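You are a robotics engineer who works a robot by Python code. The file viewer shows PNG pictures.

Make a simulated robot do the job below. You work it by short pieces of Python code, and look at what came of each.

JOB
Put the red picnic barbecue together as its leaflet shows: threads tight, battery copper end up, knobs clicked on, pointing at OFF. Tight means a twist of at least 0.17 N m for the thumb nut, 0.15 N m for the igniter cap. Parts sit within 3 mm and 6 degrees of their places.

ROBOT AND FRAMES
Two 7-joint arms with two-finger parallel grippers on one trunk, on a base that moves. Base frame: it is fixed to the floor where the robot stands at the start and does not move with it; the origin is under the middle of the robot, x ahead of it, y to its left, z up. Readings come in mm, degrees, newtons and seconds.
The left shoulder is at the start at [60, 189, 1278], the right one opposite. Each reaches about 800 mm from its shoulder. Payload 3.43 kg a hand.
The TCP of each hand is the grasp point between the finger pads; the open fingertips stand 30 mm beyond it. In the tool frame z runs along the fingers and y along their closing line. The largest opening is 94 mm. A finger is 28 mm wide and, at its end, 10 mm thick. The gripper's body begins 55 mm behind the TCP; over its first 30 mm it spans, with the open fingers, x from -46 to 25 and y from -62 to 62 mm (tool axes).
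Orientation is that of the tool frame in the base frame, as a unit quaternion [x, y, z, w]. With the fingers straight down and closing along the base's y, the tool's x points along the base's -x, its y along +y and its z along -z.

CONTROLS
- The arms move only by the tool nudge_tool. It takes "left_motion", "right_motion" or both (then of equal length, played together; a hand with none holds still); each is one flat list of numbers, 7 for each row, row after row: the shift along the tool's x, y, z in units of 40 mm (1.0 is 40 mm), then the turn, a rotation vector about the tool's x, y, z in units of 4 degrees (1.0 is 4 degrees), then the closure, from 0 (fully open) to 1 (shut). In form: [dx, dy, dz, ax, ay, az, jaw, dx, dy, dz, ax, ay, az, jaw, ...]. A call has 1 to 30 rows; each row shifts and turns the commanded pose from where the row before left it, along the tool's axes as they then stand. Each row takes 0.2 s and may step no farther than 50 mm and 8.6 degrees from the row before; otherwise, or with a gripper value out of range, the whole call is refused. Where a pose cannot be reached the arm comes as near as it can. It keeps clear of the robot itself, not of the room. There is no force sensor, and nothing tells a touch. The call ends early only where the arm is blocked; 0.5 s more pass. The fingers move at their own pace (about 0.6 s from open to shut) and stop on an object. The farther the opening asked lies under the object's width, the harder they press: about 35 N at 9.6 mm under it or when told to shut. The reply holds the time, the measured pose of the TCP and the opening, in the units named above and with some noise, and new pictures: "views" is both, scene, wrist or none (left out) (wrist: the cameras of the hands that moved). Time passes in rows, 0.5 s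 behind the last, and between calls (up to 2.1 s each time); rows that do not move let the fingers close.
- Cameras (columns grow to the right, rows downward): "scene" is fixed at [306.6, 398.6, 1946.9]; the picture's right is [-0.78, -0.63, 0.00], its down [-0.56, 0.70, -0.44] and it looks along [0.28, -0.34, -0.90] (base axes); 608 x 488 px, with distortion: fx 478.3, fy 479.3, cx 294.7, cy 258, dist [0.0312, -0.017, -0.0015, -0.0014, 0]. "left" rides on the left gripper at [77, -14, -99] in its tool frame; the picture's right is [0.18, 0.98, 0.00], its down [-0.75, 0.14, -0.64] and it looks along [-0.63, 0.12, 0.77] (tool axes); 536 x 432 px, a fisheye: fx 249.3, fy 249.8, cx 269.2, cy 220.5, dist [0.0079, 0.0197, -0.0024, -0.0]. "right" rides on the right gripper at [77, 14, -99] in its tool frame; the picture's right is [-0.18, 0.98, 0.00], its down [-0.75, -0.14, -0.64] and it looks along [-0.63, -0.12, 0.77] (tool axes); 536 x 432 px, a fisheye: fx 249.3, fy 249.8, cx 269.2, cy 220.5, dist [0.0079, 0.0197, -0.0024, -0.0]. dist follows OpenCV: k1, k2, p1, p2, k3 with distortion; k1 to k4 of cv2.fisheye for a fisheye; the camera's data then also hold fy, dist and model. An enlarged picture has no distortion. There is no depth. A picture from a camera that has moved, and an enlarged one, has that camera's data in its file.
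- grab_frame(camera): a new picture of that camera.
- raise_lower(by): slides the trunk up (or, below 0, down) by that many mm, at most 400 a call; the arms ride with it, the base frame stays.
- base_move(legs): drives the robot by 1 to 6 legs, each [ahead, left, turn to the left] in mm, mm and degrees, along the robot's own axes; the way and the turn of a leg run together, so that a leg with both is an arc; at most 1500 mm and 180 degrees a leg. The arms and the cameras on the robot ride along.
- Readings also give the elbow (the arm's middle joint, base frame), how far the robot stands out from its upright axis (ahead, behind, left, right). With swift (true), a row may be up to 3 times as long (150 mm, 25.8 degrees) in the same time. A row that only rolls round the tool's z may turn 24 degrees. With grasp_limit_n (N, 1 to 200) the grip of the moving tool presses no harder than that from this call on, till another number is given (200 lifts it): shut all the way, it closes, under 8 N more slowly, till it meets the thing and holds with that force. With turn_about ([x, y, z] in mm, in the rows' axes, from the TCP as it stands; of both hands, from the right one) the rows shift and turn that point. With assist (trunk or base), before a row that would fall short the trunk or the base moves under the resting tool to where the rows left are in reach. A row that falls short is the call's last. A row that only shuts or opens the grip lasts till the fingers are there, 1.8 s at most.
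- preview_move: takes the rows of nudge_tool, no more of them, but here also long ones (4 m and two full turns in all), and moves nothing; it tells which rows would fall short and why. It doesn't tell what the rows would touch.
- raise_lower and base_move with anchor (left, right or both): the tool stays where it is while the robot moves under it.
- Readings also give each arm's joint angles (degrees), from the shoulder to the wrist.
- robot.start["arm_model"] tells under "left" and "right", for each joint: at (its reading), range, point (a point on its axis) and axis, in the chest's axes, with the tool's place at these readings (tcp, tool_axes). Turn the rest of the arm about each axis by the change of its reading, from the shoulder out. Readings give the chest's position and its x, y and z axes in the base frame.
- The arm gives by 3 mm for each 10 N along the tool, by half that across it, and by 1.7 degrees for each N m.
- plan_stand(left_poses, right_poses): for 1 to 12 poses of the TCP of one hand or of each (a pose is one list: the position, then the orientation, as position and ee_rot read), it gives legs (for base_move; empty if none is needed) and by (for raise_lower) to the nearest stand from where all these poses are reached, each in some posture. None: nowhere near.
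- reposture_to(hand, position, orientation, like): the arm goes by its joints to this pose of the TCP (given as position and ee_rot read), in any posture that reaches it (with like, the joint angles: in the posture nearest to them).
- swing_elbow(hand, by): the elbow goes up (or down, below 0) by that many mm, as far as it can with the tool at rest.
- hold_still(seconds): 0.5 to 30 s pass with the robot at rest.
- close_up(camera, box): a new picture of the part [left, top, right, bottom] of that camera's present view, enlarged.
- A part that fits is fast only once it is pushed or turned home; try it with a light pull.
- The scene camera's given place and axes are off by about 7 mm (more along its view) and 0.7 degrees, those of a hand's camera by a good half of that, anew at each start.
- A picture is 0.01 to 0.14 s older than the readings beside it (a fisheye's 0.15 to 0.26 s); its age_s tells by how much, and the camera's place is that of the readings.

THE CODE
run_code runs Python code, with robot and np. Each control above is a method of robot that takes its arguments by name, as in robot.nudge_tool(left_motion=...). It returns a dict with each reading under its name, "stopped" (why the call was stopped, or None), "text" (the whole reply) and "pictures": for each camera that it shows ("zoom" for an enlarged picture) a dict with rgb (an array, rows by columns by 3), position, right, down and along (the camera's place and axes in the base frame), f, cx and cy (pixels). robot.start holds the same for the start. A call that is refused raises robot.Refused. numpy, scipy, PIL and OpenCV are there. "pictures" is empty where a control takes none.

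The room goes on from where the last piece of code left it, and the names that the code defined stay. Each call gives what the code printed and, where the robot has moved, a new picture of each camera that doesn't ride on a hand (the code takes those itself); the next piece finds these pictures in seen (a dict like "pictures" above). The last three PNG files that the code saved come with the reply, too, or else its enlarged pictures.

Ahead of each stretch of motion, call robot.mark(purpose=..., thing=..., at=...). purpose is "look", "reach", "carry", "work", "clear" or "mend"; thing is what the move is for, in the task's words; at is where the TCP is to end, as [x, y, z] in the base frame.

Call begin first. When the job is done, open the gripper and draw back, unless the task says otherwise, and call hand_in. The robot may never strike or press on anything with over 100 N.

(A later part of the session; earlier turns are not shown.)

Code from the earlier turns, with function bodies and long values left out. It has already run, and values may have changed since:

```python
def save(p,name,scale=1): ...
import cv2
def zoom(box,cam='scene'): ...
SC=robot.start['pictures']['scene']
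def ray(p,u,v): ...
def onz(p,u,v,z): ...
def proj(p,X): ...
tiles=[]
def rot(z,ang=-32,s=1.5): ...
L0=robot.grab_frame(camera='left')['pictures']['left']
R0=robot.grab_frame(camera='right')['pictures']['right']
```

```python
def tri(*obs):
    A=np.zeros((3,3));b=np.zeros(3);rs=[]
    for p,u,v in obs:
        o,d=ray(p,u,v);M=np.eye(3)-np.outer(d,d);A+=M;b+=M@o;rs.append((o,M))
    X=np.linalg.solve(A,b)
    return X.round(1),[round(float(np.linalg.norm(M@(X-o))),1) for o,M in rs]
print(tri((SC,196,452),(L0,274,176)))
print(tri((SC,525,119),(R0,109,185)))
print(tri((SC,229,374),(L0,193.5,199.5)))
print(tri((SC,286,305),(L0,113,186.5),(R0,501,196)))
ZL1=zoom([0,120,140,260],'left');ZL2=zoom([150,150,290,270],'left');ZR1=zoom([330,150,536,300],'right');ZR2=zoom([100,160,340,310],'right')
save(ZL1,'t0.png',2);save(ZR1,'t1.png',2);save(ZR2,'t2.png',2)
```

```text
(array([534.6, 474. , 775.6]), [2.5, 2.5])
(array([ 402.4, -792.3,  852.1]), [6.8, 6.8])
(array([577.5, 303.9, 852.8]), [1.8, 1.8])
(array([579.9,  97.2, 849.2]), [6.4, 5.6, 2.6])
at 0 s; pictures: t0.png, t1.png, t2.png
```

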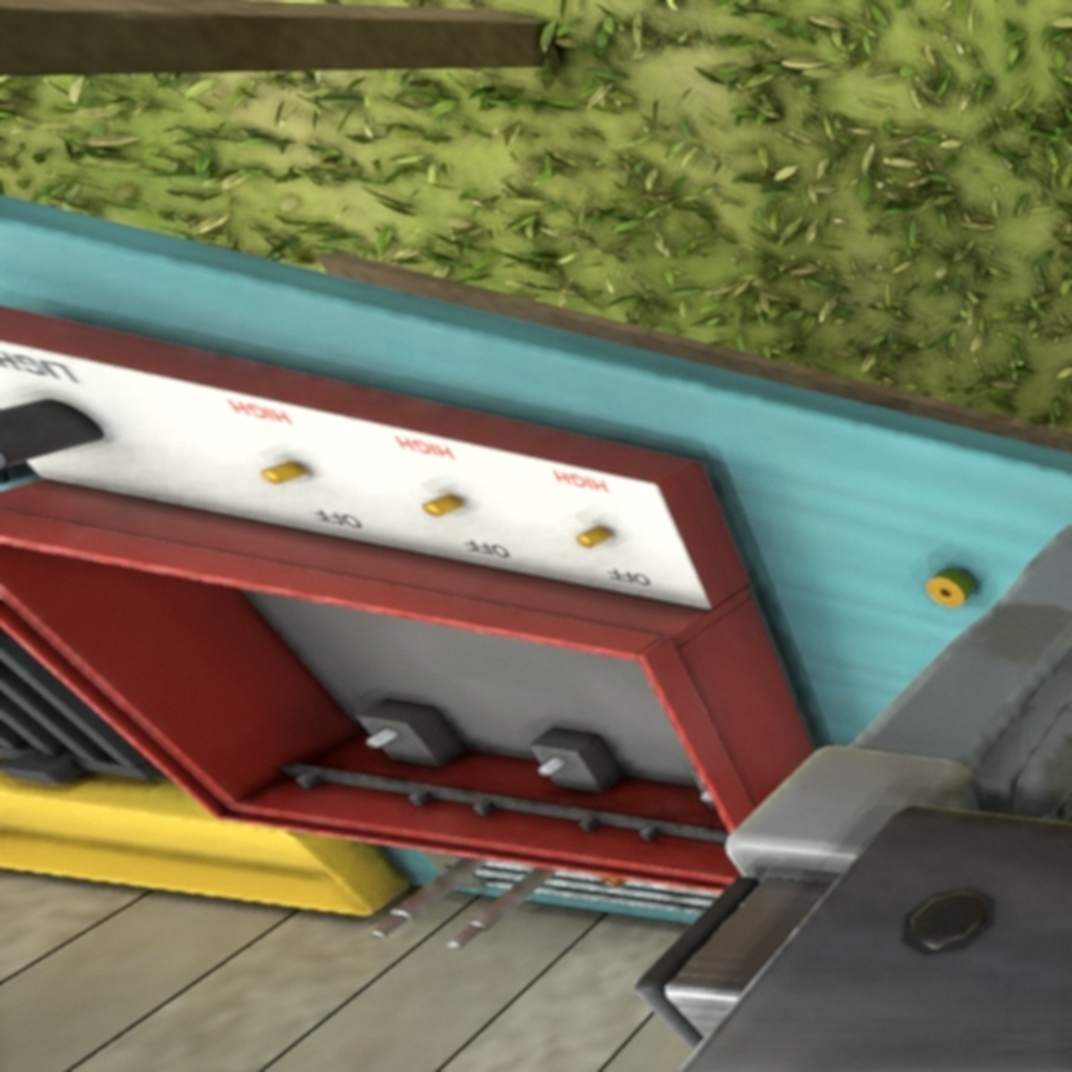

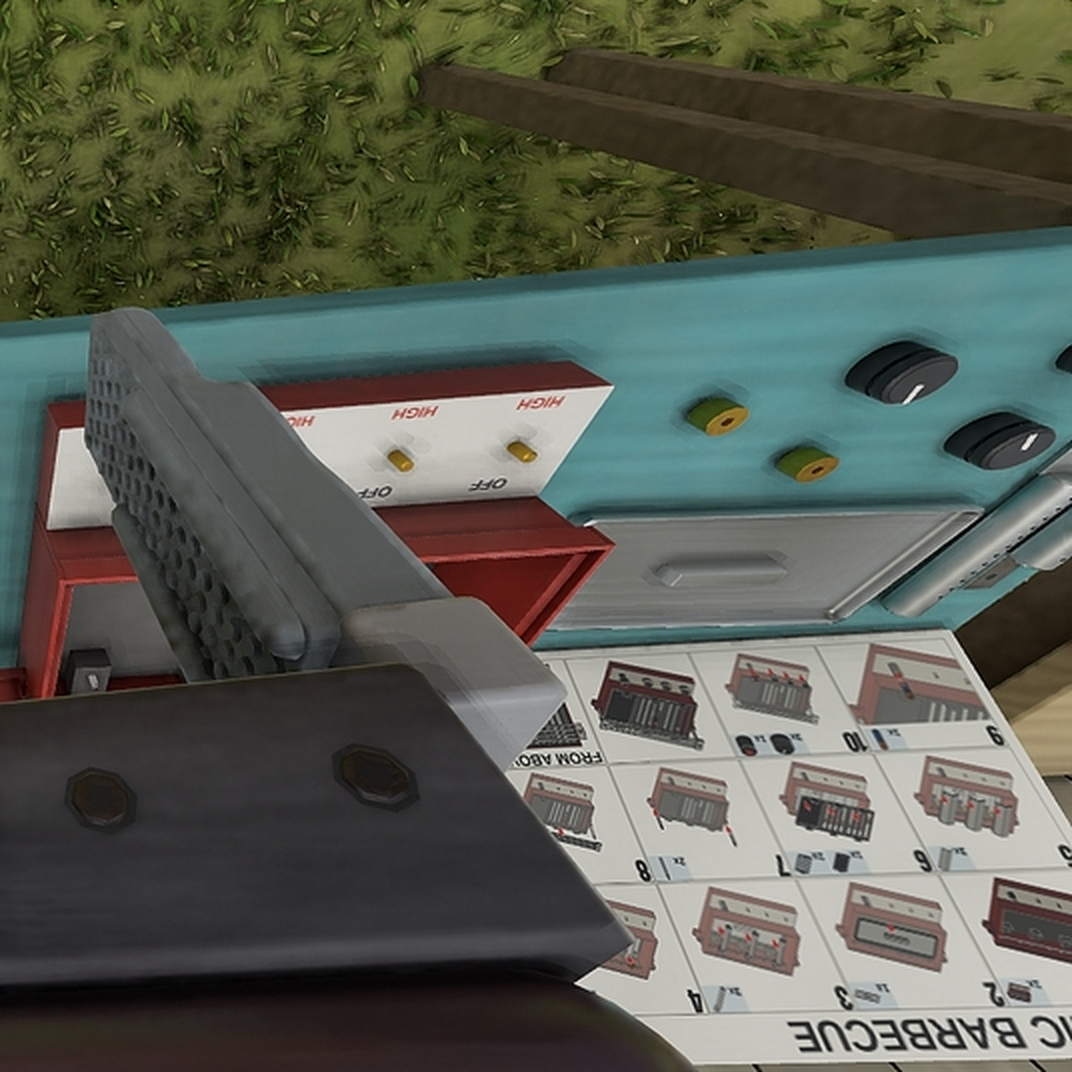

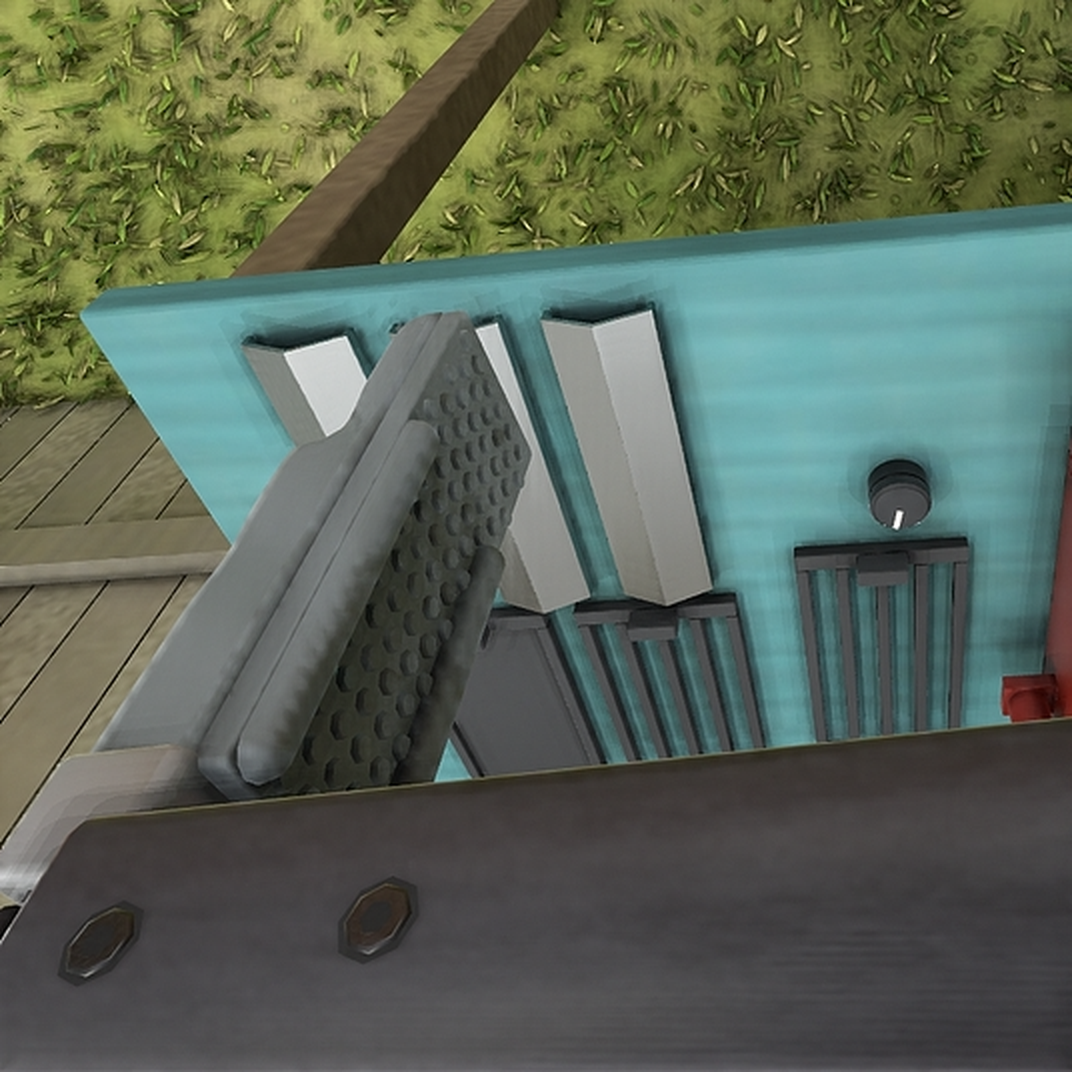

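```python
S1=zoom([240,110,430,290]);S2=zoom([290,20,530,200]);S3=zoom([110,230,310,420])
for n,p in dict(ZL1=ZL1,ZL2=ZL2,ZR1=ZR1,S1=S1).items(): print(n,{k:v for k,v in p.items() if k!='rgb'})
def o2(p,u,v): return (p,u/2-.25,v/2-.25)
P={
'panelFL':[o2(S1,619,928),o2(ZL1,660,484),o2(ZR1,612,386)],
'panelBL':[o2(S1,487,820),o2(ZL1,710,606),o2(ZR1,537,496)],
'rimFL':[o2(S1,487,769),o2(ZL1,643,657),o2(ZR1,614,544)],
'stem1':[o2(S1,613,809),o2(ZL1,584,540),o2(ZR1,530,455)],
'stem2':[o2(S1,715,711),o2(ZL1,431,509),o2(ZR1,406,465)],
'stem3':[o2(S1,814,615),o2(ZL1,269,476)],
'nut1':[o2(S3,996,387),o2(ZL1,945,593),o2(ZR1,727,420)],
'nut2':[o2(S3,792,449),o2(ZR1,816,468)],
'stud3':[o2(S1,576,260),o2(ZL1,369,742)],
'stud2':[o2(S1,440,378),o2(ZL1,541,770)],
'post1':[o2(S1,333,100),o2(ZL1,452,945)],
'post2':[o2(S1,398,50),o2(ZL1,377,934)],
'rimBR':[o2(S1,603,86),o2(ZL1,220,817)],
'tabR':[o2(S2,1193,522),o2(ZR2,81,314)],
'knobR':[o2(S2,582,761),o2(ZR2,900,503)],
'tent1a':[o2(S2,891,777),o2(ZR2,653,309)],
'tent1b':[o2(S2,609,586),o2(ZR2,711,587)],
'grate1':[o2(S2,583,660),o2(ZR2,795,554)],
}
for k,v in P.items(): print(k,tri(*v))
save(ZL2,'t0.png',2)
```

```text
ZL1 {'position': array([ 251.2,  411.3, 1284.9]), 'right': array([-1.855e-01,  9.826e-01,  6.000e-04]), 'down': array([0.7542, 0.1419, 0.6413]), 'along': array([ 0.63  ,  0.1194, -0.7674]), 'f': 402.9, 'cx': 765.9, 'cy': 358.6, 'age_s': 0.212}
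ZL2 {'position': array([ 251.2,  411.3, 1284.9]), 'right': array([-1.855e-01,  9.826e-01,  6.000e-04]), 'down': array([0.7542, 0.1419, 0.6413]), 'along': array([ 0.63  ,  0.1194, -0.7674]), 'f': 868.0, 'cx': 461.2, 'cy': 309.7, 'age_s': 0.212}
ZR1 {'position': array([ 239.2, -423.5, 1230.6]), 'right': array([ 1.842e-01,  9.829e-01, -5.000e-04]), 'down': array([ 0.7545, -0.141 ,  0.641 ]), 'along': array([ 0.6301, -0.1184, -0.7674]), 'f': 345.6, 'cx': -86.1, 'cy': 256.4, 'age_s': 0.209}
S1 {'position': array([ 306.6,  398.6, 1946.9]), 'right': array([-0.7767, -0.6298,  0.    ]), 'down': array([-0.565 ,  0.6968, -0.4418]), 'along': array([ 0.2782, -0.3431, -0.8971]), 'f': 1299.6, 'cx': 194.5, 'cy': 399.6, 'age_s': 0.029}
panelFL (array([517.1, -19.2, 876.4]), [6.2, 6.1, 2.8])
panelBL (array([596.1, -25.5, 877.5]), [4.6, 5.4, 3.0])
rimFL (array([595.4, -22.7, 928.8]), [6.7, 5.4, 3.2])
stem1 (array([550.2, -58.9, 891.1]), [6.0, 5.0, 2.7])
stem2 (array([ 544.7, -128.6,  890.8]), [5.9, 5.0, 2.7])
stem3 (array([ 545.4, -213.5,  875.6]), [2.1, 2.1])
nut1 (array([579.6,  96.9, 850.9]), [4.7, 4.3, 2.0])
nut2 (array([633.5, 178.2, 854.6]), [2.1, 2.1])
stud3 (array([ 764.7, -315.3,  865.7]), [2.5, 2.5])
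stud2 (array([ 772.8, -213.2,  866. ]), [2.2, 2.2])
post1 (array([ 886. , -266.6,  942.3]), [3.1, 3.1])
post2 (array([ 882. , -312.5,  941.4]), [3.4, 3.4])
rimBR (array([ 801.6, -380.3,  913.2]), [3.4, 3.4])
tabR (array([ 403.6, -795.5,  854.8]), [8.3, 8.3])
knobR (array([ 583.5, -428.6,  862.1]), [4.3, 4.3])
tent1a (array([ 445.9, -526. ,  861.6]), [5.0, 5.0])
tent1b (array([ 642.1, -548.5,  851. ]), [6.1, 6.1])
grate1 (array([ 623.6, -493.8,  851.6]), [6.2, 6.2])
at 0 s; pictures: t0.png
```

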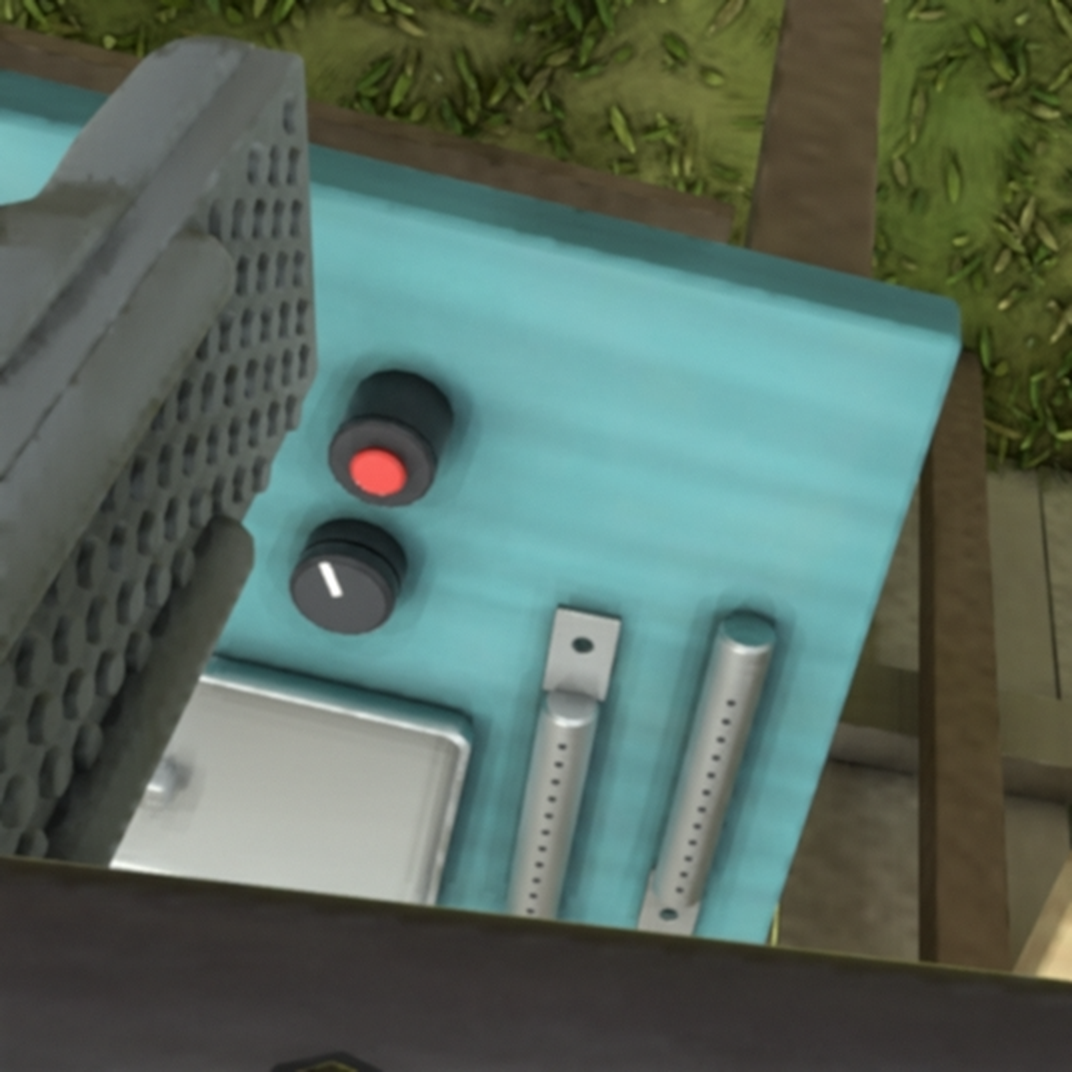

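```python
from scipy.optimize import least_squares
from scipy.spatial.transform import Rotation as Rot
_gid=[0]
def tag(p,cam,grp=None):
    if grp is None: _gid[0]+=1; grp=_gid[0]
    p['cam']=cam;p['grp']=grp;return p
for p in (SC,S1,S2,S3): tag(p,'scene','s')
for p in (L0,ZL1,ZL2): tag(p,'left','l0')
for p in (R0,ZR1,ZR2): tag(p,'right','r0')
COR={c:np.zeros(6) for c in ('scene','left','right')}
GC={}
def camR(p):
    R=np.array([p['right'],p['down'],p['along']],float).T
    U,_,V=np.linalg.svd(R);return U@V
def cp(p,cor=None,g=None):
    c=(COR if cor is None else cor)[p['cam']]
    gg=(GC if g is None else g).get(p['grp'])
    if gg is not None: c=c+gg
    R=camR(p);q=dict(p);q['position']=np.array(p['position'])+R@c[:3]
    R2=R@Rot.from_rotvec(np.radians(c[3:])).as_matrix();q['right'],q['down'],q['along']=R2.T
    return q
def nrm(p,u,v):
    o,d=ray(p,u,v);c=np.linalg.solve(np.array([p['right'],p['down'],p['along']],float).T,d);return c/np.linalg.norm(c)
P.update({
'cap':[o2(S3,699,735),o2(ZL2,378,472)],
'b2hole':[o2(S3,478,737),o2(ZL2,583,645)],
'b1hole':[o2(S3,204,621),o2(ZL2,668,914)],
'b2c1':[o2(S3,480,776),o2(ZL2,621,617)],
'b2c2':[o2(S3,516,742),o2(ZL2,558,608)],
'knobA':[o2(S3,627,629),o2(ZL2,343,591),o2(ZR1,1017,445)],
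'knobB':[o2(S3,894,552),o2(ZR1,922,379)],
})
EQZ=[('panelFL','panelBL'),('rimFL','rimBR'),('stem1','stem2','stem3'),('nut1','nut2'),('stud3','stud2'),('post1','post2'),('b2hole','b1hole','b2c1','b2c2'),('knobA','knobB','knobR'),('tent1a','tent1b')]
EXTRA=[]
def BA(verbose=True):
    global GC
    names=list(P);grps=sorted({p['grp'] for k in P for p,_,_ in P[k] if p['cam']!='scene'},key=str)
    X0=np.array([tri(*[(cp(p),u,v) for p,u,v in P[k]])[0] for k in names])
    ob=[(i,p,nrm(p,u,v),camR(p)) for i,k in enumerate(names) for p,u,v in P[k]]
    cams=['scene','left','right'];nG=len(grps)
    ii=np.array([o[0] for o in ob]);ci=np.array([cams.index(o[1]['cam']) for o in ob]);gi=np.array([grps.index(o[1]['grp']) if o[1]['cam']!='scene' else nG for o in ob])
    D=np.array([o[2] for o in ob]);RR=np.array([o[3] for o in ob]);O=np.array([o[1]['position'] for o in ob],float)
    sg=np.array([max(0.8/o[1]['f']*o[2][2],0.0004) for o in ob])
    sig=np.array([[4,4,7,.45,.45,.45],[2.3,2.3,3.5,.25,.25,.25],[2.3,2.3,3.5,.25,.25,.25]]);gs=np.array([.4,.4,.4,.06,.06,.06])
    def res(x,full=False):
        C=x[:18].reshape(3,6);G=x[18:18+6*nG].reshape(nG,6);X=x[18+6*nG:].reshape(-1,3)
        c=C[ci]+np.vstack([G,np.zeros(6)])[gi]
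        v=np.einsum('nji,nj->ni',RR,X[ii]-O)-c[:,:3]
        v=Rot.from_rotvec(np.radians(c[:,3:])).inv().apply(v);n=np.linalg.norm(v,axis=1)
        e=np.cross(v/n[:,None],D)
        if full: return np.linalg.norm(e,axis=1)*n
        r=[(e/sg[:,None]).ravel(),(C/sig).ravel(),(G/gs).ravel()]
        for g in EQZ:
            z=np.array([X[names.index(k),2] for k in g]);r.append((z-z.mean())/0.4)
        Xd=dict(zip(names,X))
        for f in EXTRA: r.append(np.atleast_1d(f(Xd,dict(zip(cams,C)))))
        return np.concatenate(r)
    x0=np.concatenate([COR[c] for c in cams]+[np.zeros(6*nG),X0.ravel()])
    s=least_squares(res,x0,loss='soft_l1',f_scale=2)
    x=s.x
    for i,c in enumerate(cams): COR[c]=x[6*i:6*i+6]
    GC={g:x[18+6*i:24+6*i] for i,g in enumerate(grps)}
    X=dict(zip(names,x[18+6*nG:].reshape(-1,3)));e=res(x,True)
    cov=np.linalg.pinv(s.jac.T@s.jac);sd=np.sqrt(np.diag(cov))
    if verbose:
        for i,c in enumerate(cams): print(c,COR[c].round(2),sd[6*i:6*i+6].round(2))
        for i,k in enumerate(names):
            if verbose is True or k in verbose: print(k,X[k].round(1),e[ii==i].round(1),sd[18+6*nG+3*i:][:3].round(1))
    return X
X=BA()
```

```text
scene [ 1.78  2.53 10.3  -0.27 -0.21 -0.15] [3.43 3.62 3.88 0.18 0.19 0.18]
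left [ 0.89  1.7  -1.04 -0.02 -0.1   0.07] [2.21 2.11 2.65 0.19 0.16 0.15]
right [-0.94 -0.09  0.45 -0.01 -0.19 -0.26] [2.33 2.02 2.88 0.21 0.18 0.15]
panelFL [517.1 -18.1 873.5] [0.7 1.5 0.7] [2.9 2.1 3.3]
panelBL [595.9 -24.  873.7] [1.  0.4 2.5] [3.1 2.2 3.3]
rimFL [595.5 -21.2 925.9] [0.9 0.4 1.1] [3.  2.1 3.2]
stem1 [550.5 -57.5 888. ] [0.4 0.2 0.5] [2.9 2.1 3.2]
stem2 [ 544.8 -126.9  887.9] [0.3 0.2 0.4] [2.9 2.2 3.2]
stem3 [ 539.  -196.5  888. ] [0.2 0.3] [3.  2.4 3.2]
nut1 [579.9  98.1 846.8] [0.3 0.9 0.3] [3.1 2.1 3.5]
nut2 [633.8 181.8 846.7] [0.1 0.4] [3.4 2.3 3.6]
stud3 [ 752.2 -294.2  879.5] [0.2 0.4] [4.  3.3 4. ]
stud2 [ 760.3 -195.2  879.5] [0.2 0.5] [4. 3. 4.]
post1 [ 870.8 -247.6  953.4] [0.1 0.3] [4.5 3.3 3.9]
post2 [ 866.2 -291.6  953.4] [0.3 0.6] [4.5 3.5 3.9]
rimBR [ 787.8 -357.4  925.9] [0.3 0.5] [4.1 3.3 3.3]
tabR [ 410.6 -813.7  829.5] [0.3 0.2] [4.2 9.4 8.3]
knobR [ 588.5 -428.4  849.6] [0.8 0.7] [3.5 3.  3.6]
tent1a [ 452.9 -532.2  839.5] [0.9 0.5] [3.3 3.4 4.1]
tent1b [ 647.2 -549.3  839.3] [0.7 0.6] [4.1 3.8 4.1]
grate1 [ 629.4 -494.7  838.3] [0.3 0.3] [3.9 3.4 4.1]
cap [573.  307.9 863.7] [0.2 0.1] [3.3 2.4 3.9]
b2hole [656.6 368.8 833.7] [0.2 0.1] [3.7 2.7 3.9]
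b1hole [791.2 410.4 833.8] [0.5 0.5] [4.4 3.  3.9]
b2c1 [642.7 380.6 833.6] [0.8 0.6] [3.6 2.7 3.9]
b2c2 [641.7 359.5 833.7] [0.1 0.1] [3.6 2.6 3.9]
knobA [633.6 292.5 849.6] [0.2 0.  0.9] [3.5 2.4 3.6]
knobB [564.2 190.1 849.8] [0.2 0.8] [3.2 2.2 3.6]
at 0 s; pictures: none, as the robot has not moved
```

```python
def mosaic(x0,y0,x1,y1):
    T=[]
    for y in range(y0,y1,72):
        for x in range(x0,x1,90):
            xx=min(x,507);yy=min(y,406)
            T.append(tag(zoom([xx,yy,xx+100,yy+81]),'scene','s'))
    return T
MS=mosaic(110,20,530,420)
print(len(MS))
def ortho(pics,z,xr,yr,res=2,org=(0,0),ang=0,grid=10,lab=50,pts=None):
    # picture: up=+x(u), left=+y(v)
    H=int((xr[1]-xr[0])*res);W=int((yr[1]-yr[0])*res)
    uu=xr[1]-(np.arange(H)+.5)/res;vv=yr[1]-(np.arange(W)+.5)/res
    U,V=np.meshgrid(uu,vv,indexing='ij');a=np.radians(ang)
    Xw=np.stack([org[0]+U*np.cos(a)-V*np.sin(a),org[1]+U*np.sin(a)+V*np.cos(a),np.full_like(U,z)],-1).reshape(-1,3)
    out=np.zeros((H,W,3),np.uint8);best=np.zeros((H,W))
    for p in pics:
        q=proj(cp(p),Xw).reshape(H,W,2).astype(np.float32);h,w=p['rgb'].shape[:2]
        m=np.minimum(np.minimum(q[...,0],w-1-q[...,0]),np.minimum(q[...,1],h-1-q[...,1]))
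        m=np.where(m>0,m+p['f'],0)
        if m.max()<=0: continue
        im=cv2.remap(p['rgb'],q[...,0],q[...,1],cv2.INTER_CUBIC);k=m>best;out[k]=im[k];best[k]=m[k]
    ov=out.copy()
    if grid:
        for g in np.arange(np.ceil(xr[0]/grid)*grid,xr[1],grid):
            r=int(round((xr[1]-g)*res-.5));cv2.line(ov,(0,r),(W,r),(255,255,0) if g%lab==0 else (255,255,255),1)
        for g in np.arange(np.ceil(yr[0]/grid)*grid,yr[1],grid):
            c=int(round((yr[1]-g)*res-.5));cv2.line(ov,(c,0),(c,H),(255,255,0) if g%lab==0 else (255,255,255),1)
        out=cv2.addWeighted(out,.8,ov,.2,0)
        for g in np.arange(np.ceil(xr[0]/lab)*lab,xr[1],lab): cv2.putText(out,str(int(g)),(2,int((xr[1]-g)*res)-2),0,.45,(255,0,255),1)
        for g in np.arange(np.ceil(yr[0]/lab)*lab,yr[1],lab): cv2.putText(out,str(int(g)),(int((yr[1]-g)*res)+2,12),0,.45,(255,0,255),1)
    return out
save(ortho(MS,835,(380,1020),(-850,500),1.2,grid=50,lab=100),'t0.png')
```

```text
30
at 0 s; pictures: t0.png
```

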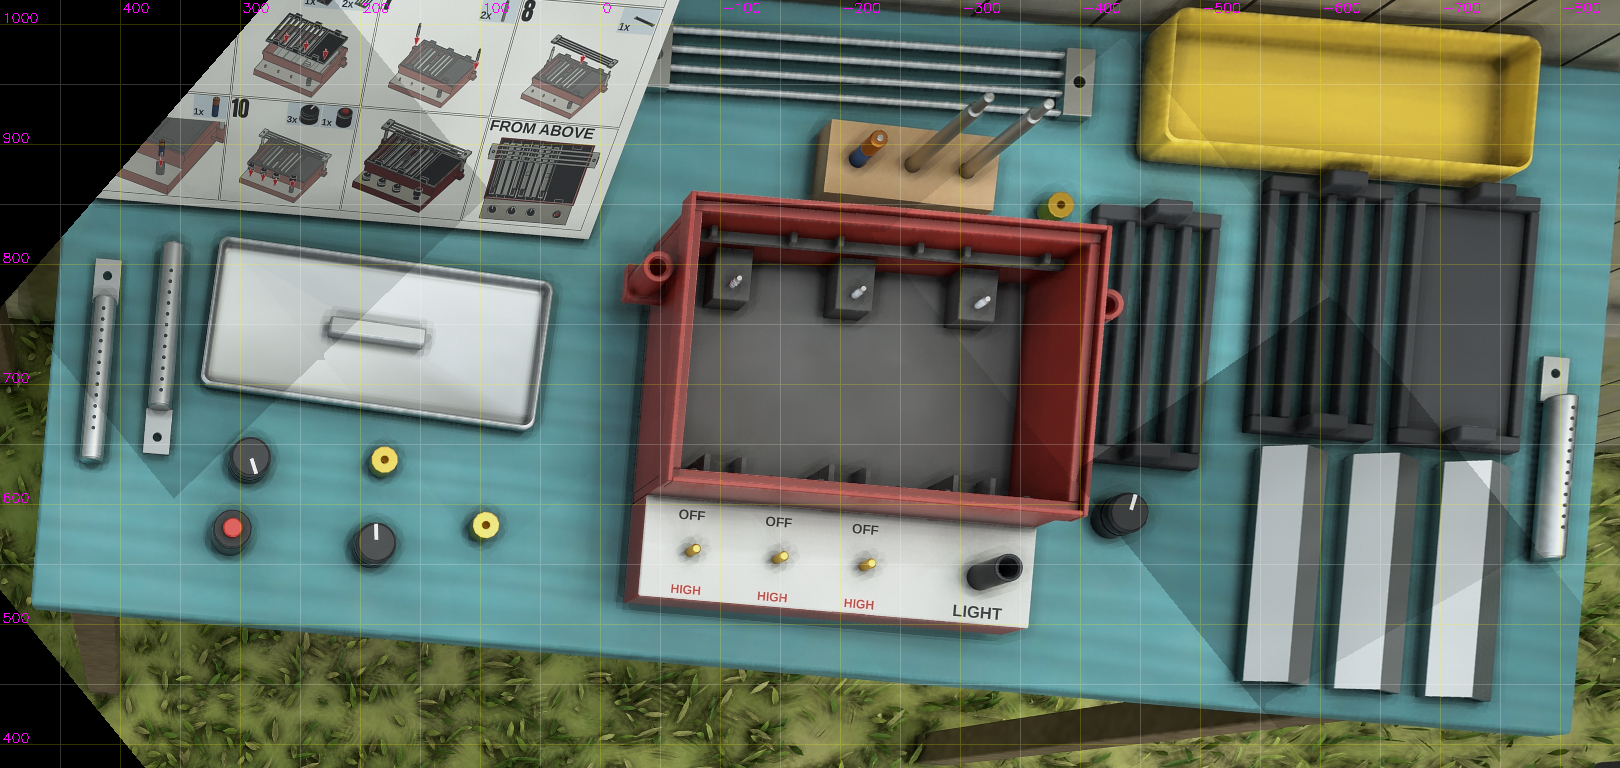

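```python
S4=tag(zoom([250,150,350,231]),'scene','s');S5=tag(zoom([305,120,405,201]),'scene','s');S6=tag(zoom([290,180,390,261]),'scene','s')
save(S4,'t0.png',2);save(S5,'t1.png',2);save(S6,'t2.png',2)
```

```text
at 0 s; pictures: t0.png, t1.png, t2.png
```

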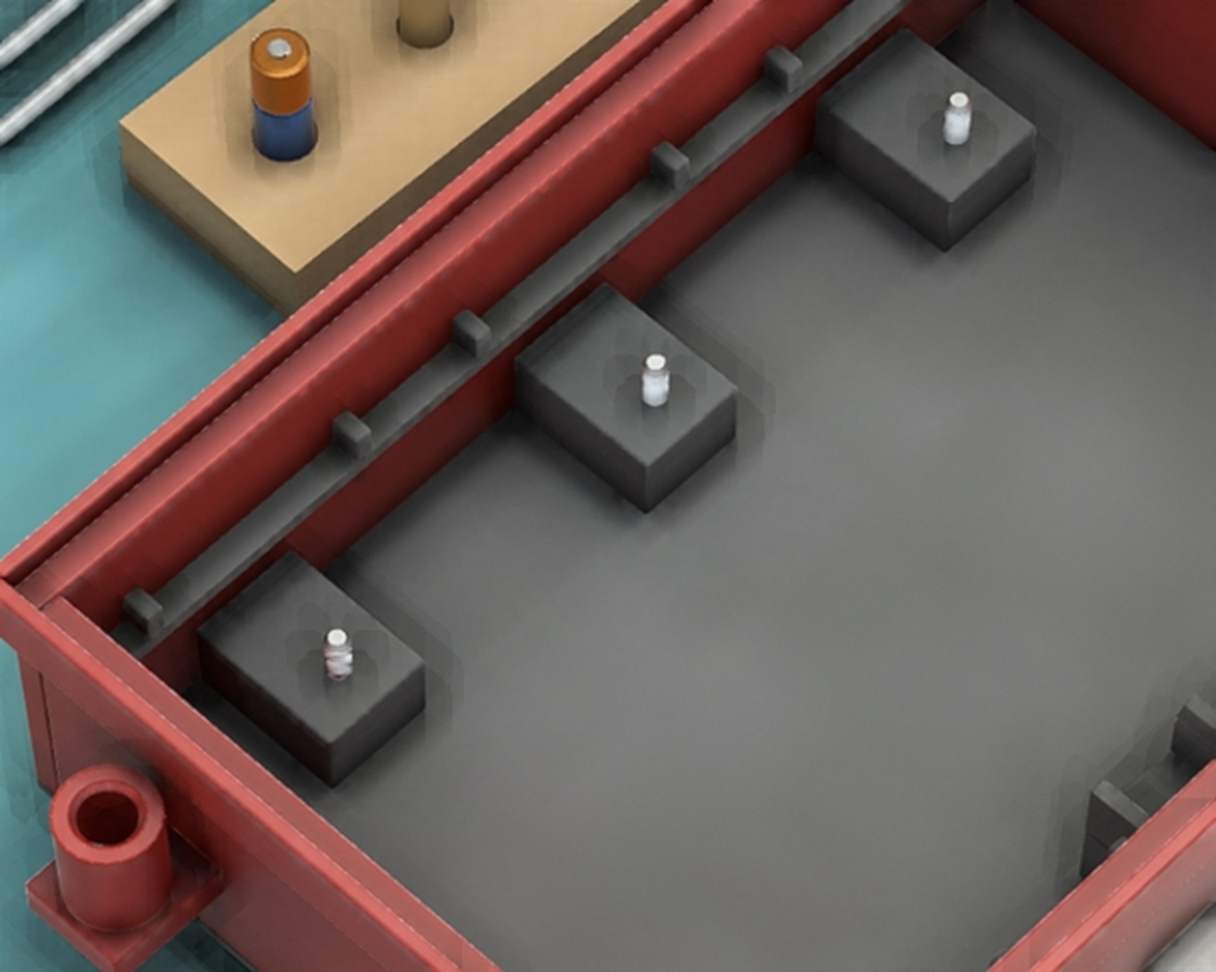

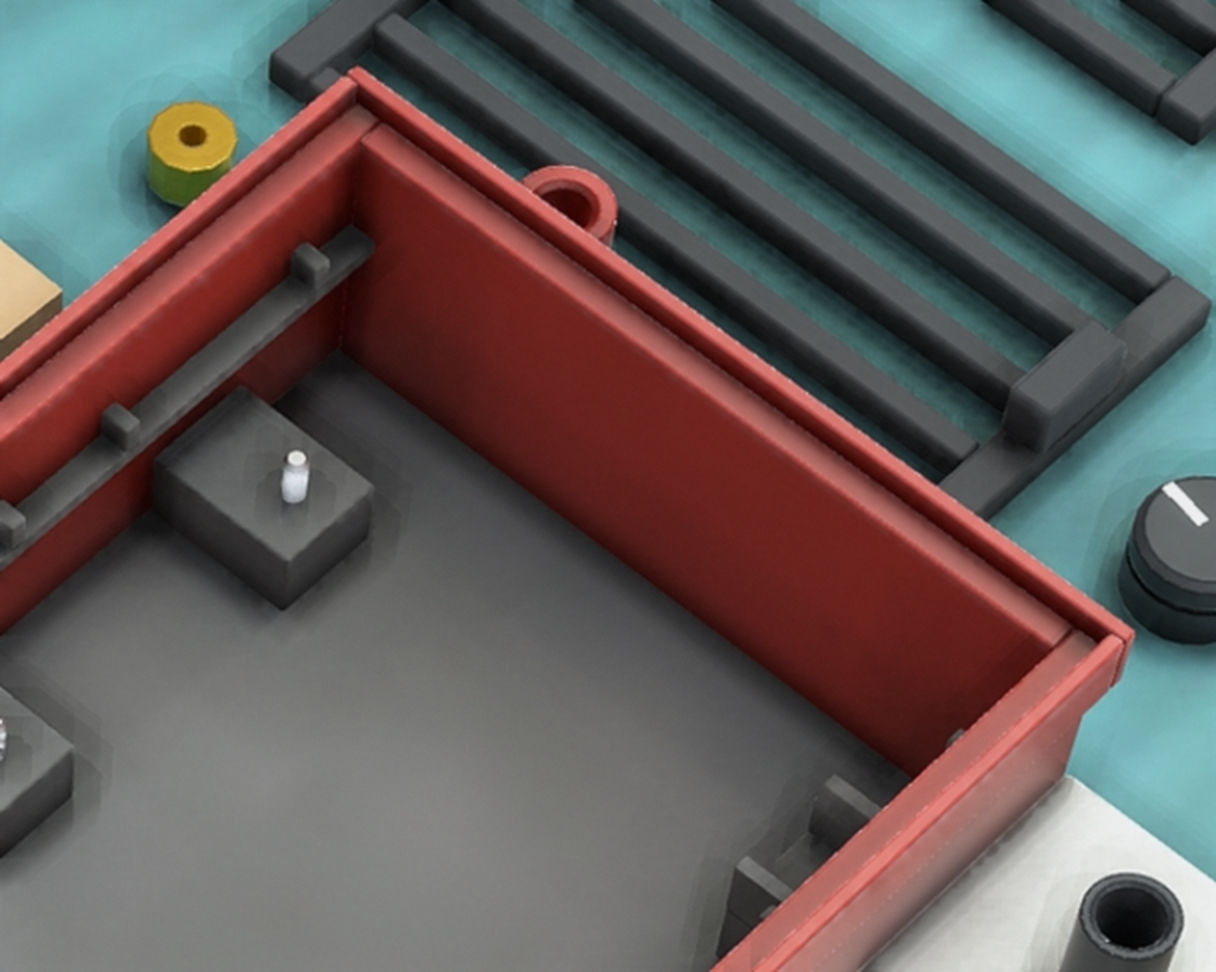

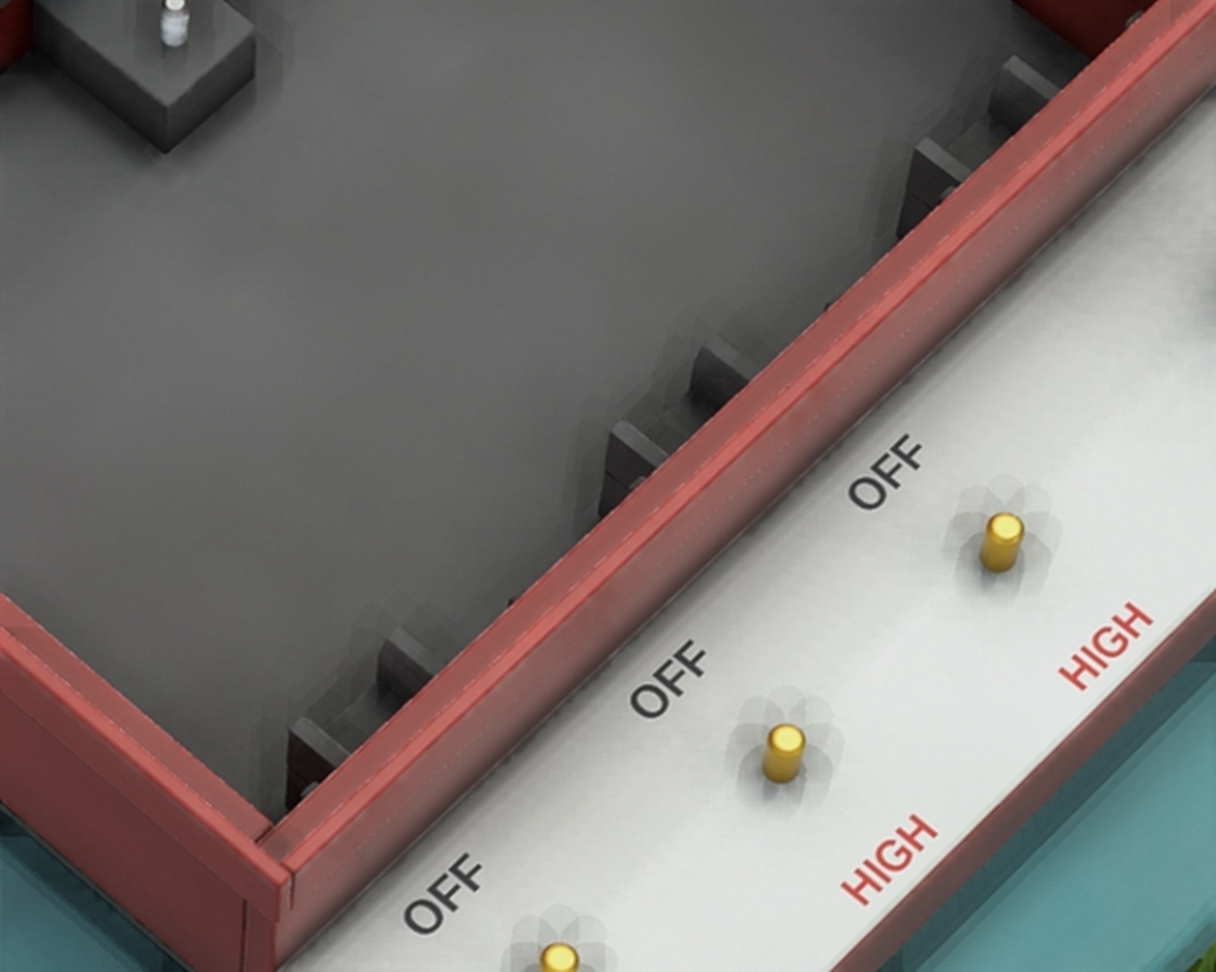

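```python
def hz(p,u,v,z): 
    p,u,v=o2(p,u,v);return onz(cp(p),u,v,z)
c=[hz(S1,*q,926) for q in [(487,769),(136,475),(603,85),(953,340)]]
print(np.round(c,1))
BO=np.mean(c,0)[:2];e=(c[0]-c[3])+(c[1]-c[2]);e2=(c[1]-c[0])+(c[2]-c[3])
print(BO,np.degrees(np.arctan2(-e[0],e[1])),np.degrees(np.arctan2(e2[1],e2[0])))
BANG=np.degrees(np.arctan2(-e[0],e[1]))
def B(X):
    a=np.radians(BANG);d=np.array(X[:2])-BO;return np.array([d[0]*np.cos(a)+d[1]*np.sin(a),-d[0]*np.sin(a)+d[1]*np.cos(a),X[2]])
def W(u,v,z):
    a=np.radians(BANG);return np.array([BO[0]+u*np.cos(a)-v*np.sin(a),BO[1]+u*np.sin(a)+v*np.cos(a),z])
def hb(p,u,v,axis,val):
    p,u,v=o2(p,u,v);o,d=ray(cp(p),u,v);ob=B(o);db=B(o+d)-ob
    return (ob+db*(val-ob[axis])/db[axis]).round(1)
print([B(k).round(1) for k in c])
for k in X: print(k,B(X[k]).round(1))
P.update({'blk3FL':[o2(S4,948,203),o2(ZL1,399,713)],'blk3FR':[o2(S4,1036,129),o2(ZL1,359,716)],
'stop6':[o2(S5,309,258),o2(ZL1,303,781)],'stop5':[o2(S4,783,60),o2(ZL1,417,799)],'stop4':[o2(S4,669,156),o2(ZL1,480,810)],'stop3':[o2(S4,471,324),o2(ZL1,587,825)],'stop2':[o2(S4,351,425),o2(ZL1,646,835)]})
for k in ['blk3FL','blk3FR','stop6','stop5','stop4','stop3','stop2']:
    t=tri(*[(cp(p),u,v) for p,u,v in P[k]]);print(k,B(t[0]).round(1),t[1]); del P[k]
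print('floor corner',[hb(S5,341,350,2,z) for z in (834,836,838,840)])
print('wall top corner',[hb(S5,362,142,2,z) for z in (916,918,920,922)])
print('blk bottom',[hb(S5,283,609,2,z) for z in (834,836,838,840)])
print('blk top',[hb(S5,286,560,2,z) for z in (856,858,860,862,864)])
```

```text
[[ 596.1  -21.9  926. ]
 [ 815.2  -38.6  926. ]
 [ 788.  -358.1  926. ]
 [ 566.1 -339.2  926. ]]
[ 691.3434615  -189.42121091] -5.136825975399421 -4.608433637730869
[array([-109.9,  158.3,  926. ]), array([109.9, 161.3, 926. ]), array([ 111.4, -159.3,  926. ]), array([-111.4, -160.4,  926. ])]
panelFL [-188.9  155.1  873.5]
panelBL [-109.8  156.3  873.7]
rimFL [-110.5  159.   925.9]
stem1 [-152.1  118.8  888. ]
stem2 [-151.5   49.1  887.9]
stem3 [-151.1  -20.7  888. ]
nut1 [-136.7  276.4  846.8]
nut2 [-90.5 364.6 846.7]
stud3 [ 70.  -98.9 879.5]
stud2 [6.920e+01 4.000e-01 8.795e+02]
post1 [183.9 -41.9 953.4]
post2 [183.3 -86.1 953.4]
rimBR [ 111.2 -158.7  925.9]
tabR [-223.7 -646.9  829.5]
knobR [ -81.  -247.2  849.6]
tent1a [-206.8 -362.8  839.5]
tent1b [ -11.7 -362.3  839.3]
grate1 [ -34.4 -309.6  838.3]
cap [-162.4  484.7  863.7]
b2hole [-84.6 552.9 833.7]
b1hole [ 45.8 606.3 833.8]
b2c1 [-99.5 563.4 833.6]
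b2c2 [-98.6 542.3 833.7]
knobA [-100.7  474.8  849.6]
knobB [-160.6  366.6  849.8]
blk3FL [ 57.8 -88.4 862.4] [3.2, 3.2]
blk3FR [  58.4 -111.4  867.6] [1.4, 1.4]
stop6 [  95.6 -129.6  900.2] [0.3, 0.3]
stop5 [ 95.6 -66.9 900. ] [0.1, 0.1]
stop4 [ 95.  -29.4 901.2] [0.2, 0.2]
stop3 [ 95.7  32.1 899.3] [0.2, 0.2]
stop2 [ 95.   69.3 900.3] [0.1, 0.1]
floor corner [array([ 105.6, -157.8,  834. ]), array([ 104.6, -156.5,  836. ]), array([ 103.7, -155.2,  838. ]), array([ 102.7, -153.9,  840. ])]
wall top corner [array([ 101.4, -151.7,  916. ]), array([ 100.4, -150.4,  918. ]), array([  99.3, -149. ,  920. ]), array([  98.3, -147.6,  922. ])]
blk bottom [array([ 64.5, -92.8, 834. ]), array([ 63.6, -91.6, 836. ]), array([ 62.7, -90.5, 838. ]), array([ 61.8, -89.3, 840. ])]
blk top [array([ 63.3, -90.5, 856. ]), array([ 62.4, -89.3, 858. ]), array([ 61.5, -88.2, 860. ]), array([ 60.5, -87. , 862. ]), array([ 59.6, -85.8, 864. ])]
at 0 s; pictures: none, as the robot has not moved
```

```python
save(zoom([330,250,608,488]),'t0.png',2)
for z in (100,200,300): print(z,[onz(cp(SC),u,v,z).round(0) for u,v in [(420,377),(364,445),(484,408)]])
for z in (100,200,300): print(z,[onz(cp(L0),u/2,v/2,z).round(0) for u,v in [(280,60),(420,60)]],[onz(cp(R0),u/2,v/2,z).round(0) for u,v in [(680,68),(820,68)]])
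# finger faces, right hand
ZF1=tag(zoom([340,140,480,290],'right'),'right','r0');ZF2=tag(zoom([90,170,230,320],'right'),'right','r0')
st=robot.start
Tp=np.array(st['right_position']);TR=Rot.from_quat(st['right_ee_rot']).as_matrix()
def face(p,y,res=8):
    xs=np.arange(-30,30,1/res);zs=np.arange(-60,40,1/res);XX,ZZ=np.meshgrid(xs,zs)
    Pw=np.stack([XX,np.full_like(XX,y),ZZ],-1).reshape(-1,3)@TR.T+Tp
    q=proj(p,Pw).reshape(*XX.shape,2).astype(np.float32);im=cv2.remap(p['rgb'],q[...,0],q[...,1],cv2.INTER_CUBIC)
    for g in range(-30,30,10): cv2.line(im,(int((g+30)*res),0),(int((g+30)*res),800),(255,255,0),1);cv2.putText(im,str(g),(int((g+30)*res),12),0,.4,(255,0,0))
    for g in range(-60,40,10): cv2.line(im,(0,int((g+60)*res)),(480,int((g+60)*res)),(255,255,0),1);cv2.putText(im,str(g),(0,int((g+60)*res)),0,.4,(255,0,0))
    return im
save(np.hstack([face(ZF1,47),face(ZF2,-47)]),'t1.png')
```

```text
100 [array([ 188., -206.,  100.]), array([213., 125., 100.]), array([ -55., -259.,  100.])]
200 [array([ 195., -173.,  200.]), array([218., 139., 200.]), array([ -35., -224.,  200.])]
300 [array([ 201., -140.,  300.]), array([223., 154., 300.]), array([ -16., -188.,  300.])]
100 [array([ 225., -192.,  100.]), array([217., 145., 100.])] [array([ 226., -129.,  100.]), array([228., 200., 100.])]
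200 [array([ 227., -141.,  200.]), array([220., 167., 200.])] [array([ 227., -155.,  200.]), array([229., 145., 200.])]
300 [array([229., -90., 300.]), array([223., 190., 300.])] [array([ 228., -181.,  300.]), array([230.,  90., 300.])]
at 0 s; pictures: t0.png, t1.png
```

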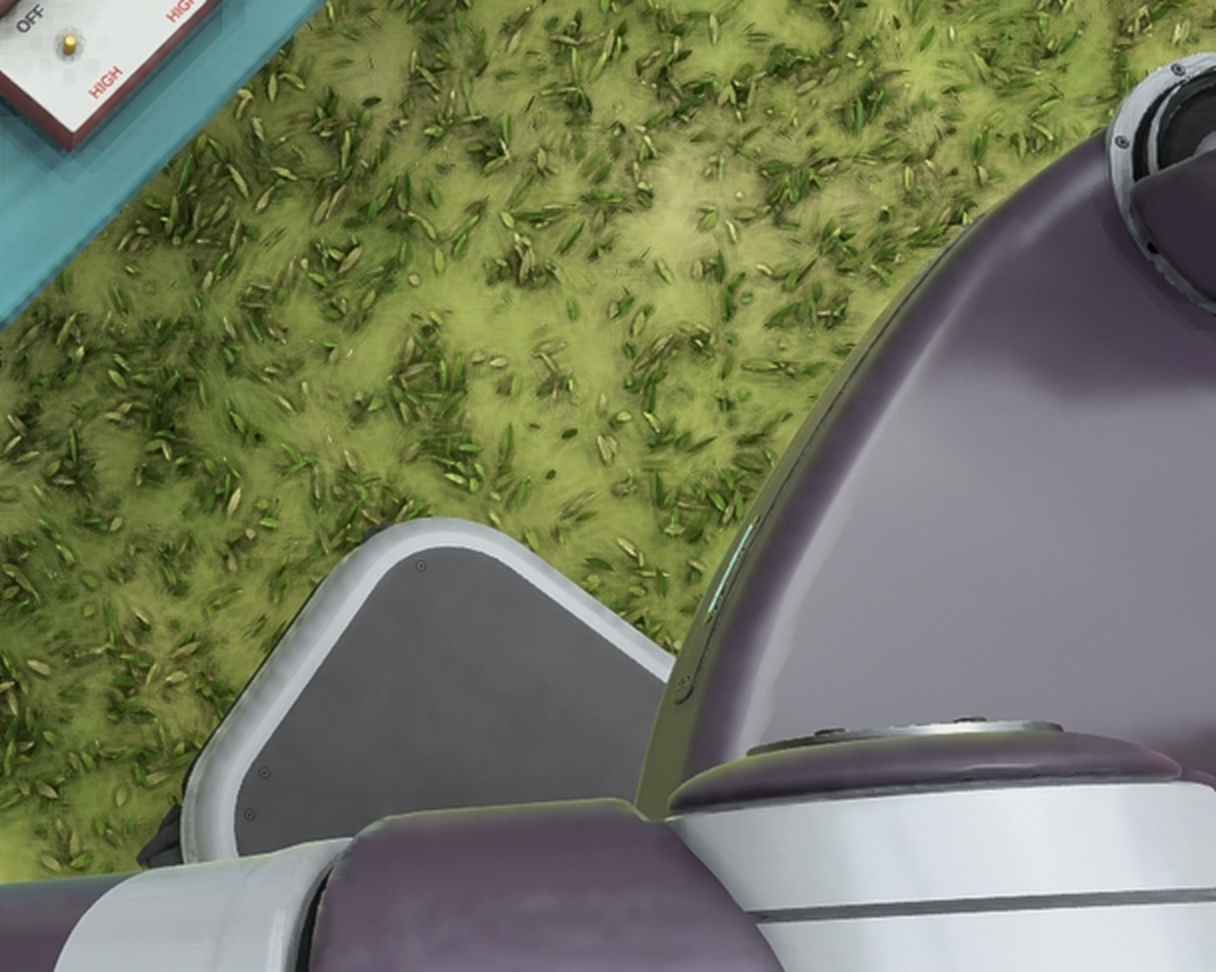

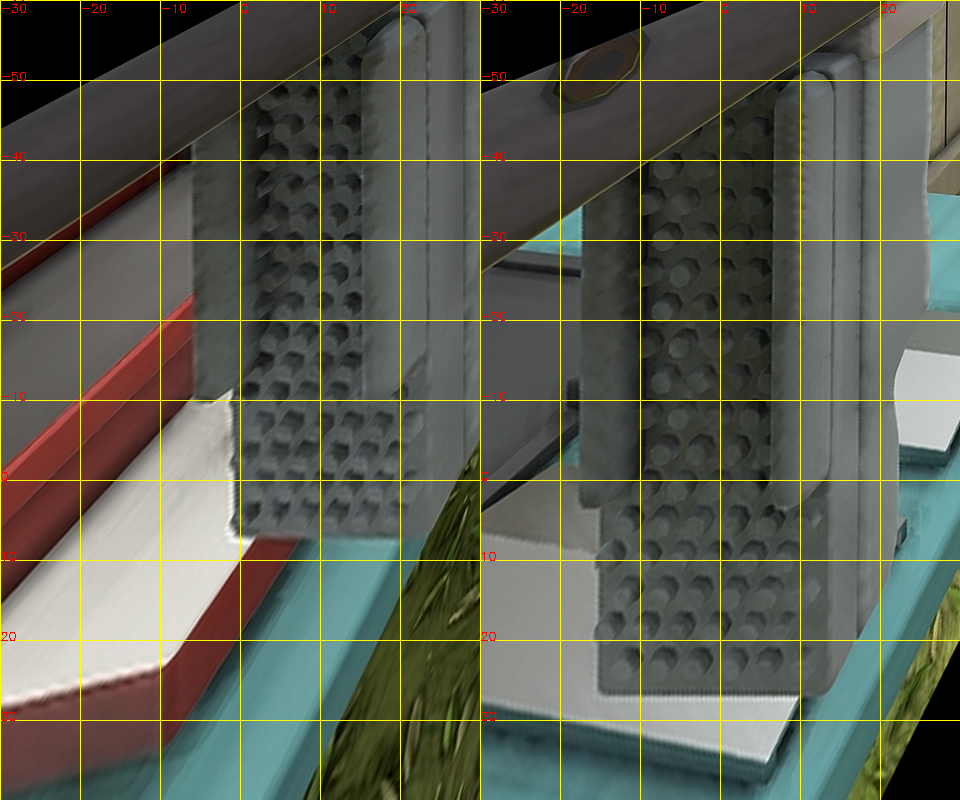

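```python
S7=tag(zoom([115,320,215,401]),'scene','s');S8=tag(zoom([200,290,300,371]),'scene','s')
save(S7,'t0.png',2);save(S8,'t1.png',2)
save(ortho(MS,834,(-200,120),(230,650),3.5,BO,BANG),'t2.png')
```

```text
at 0 s; pictures: t0.png, t1.png, t2.png
```

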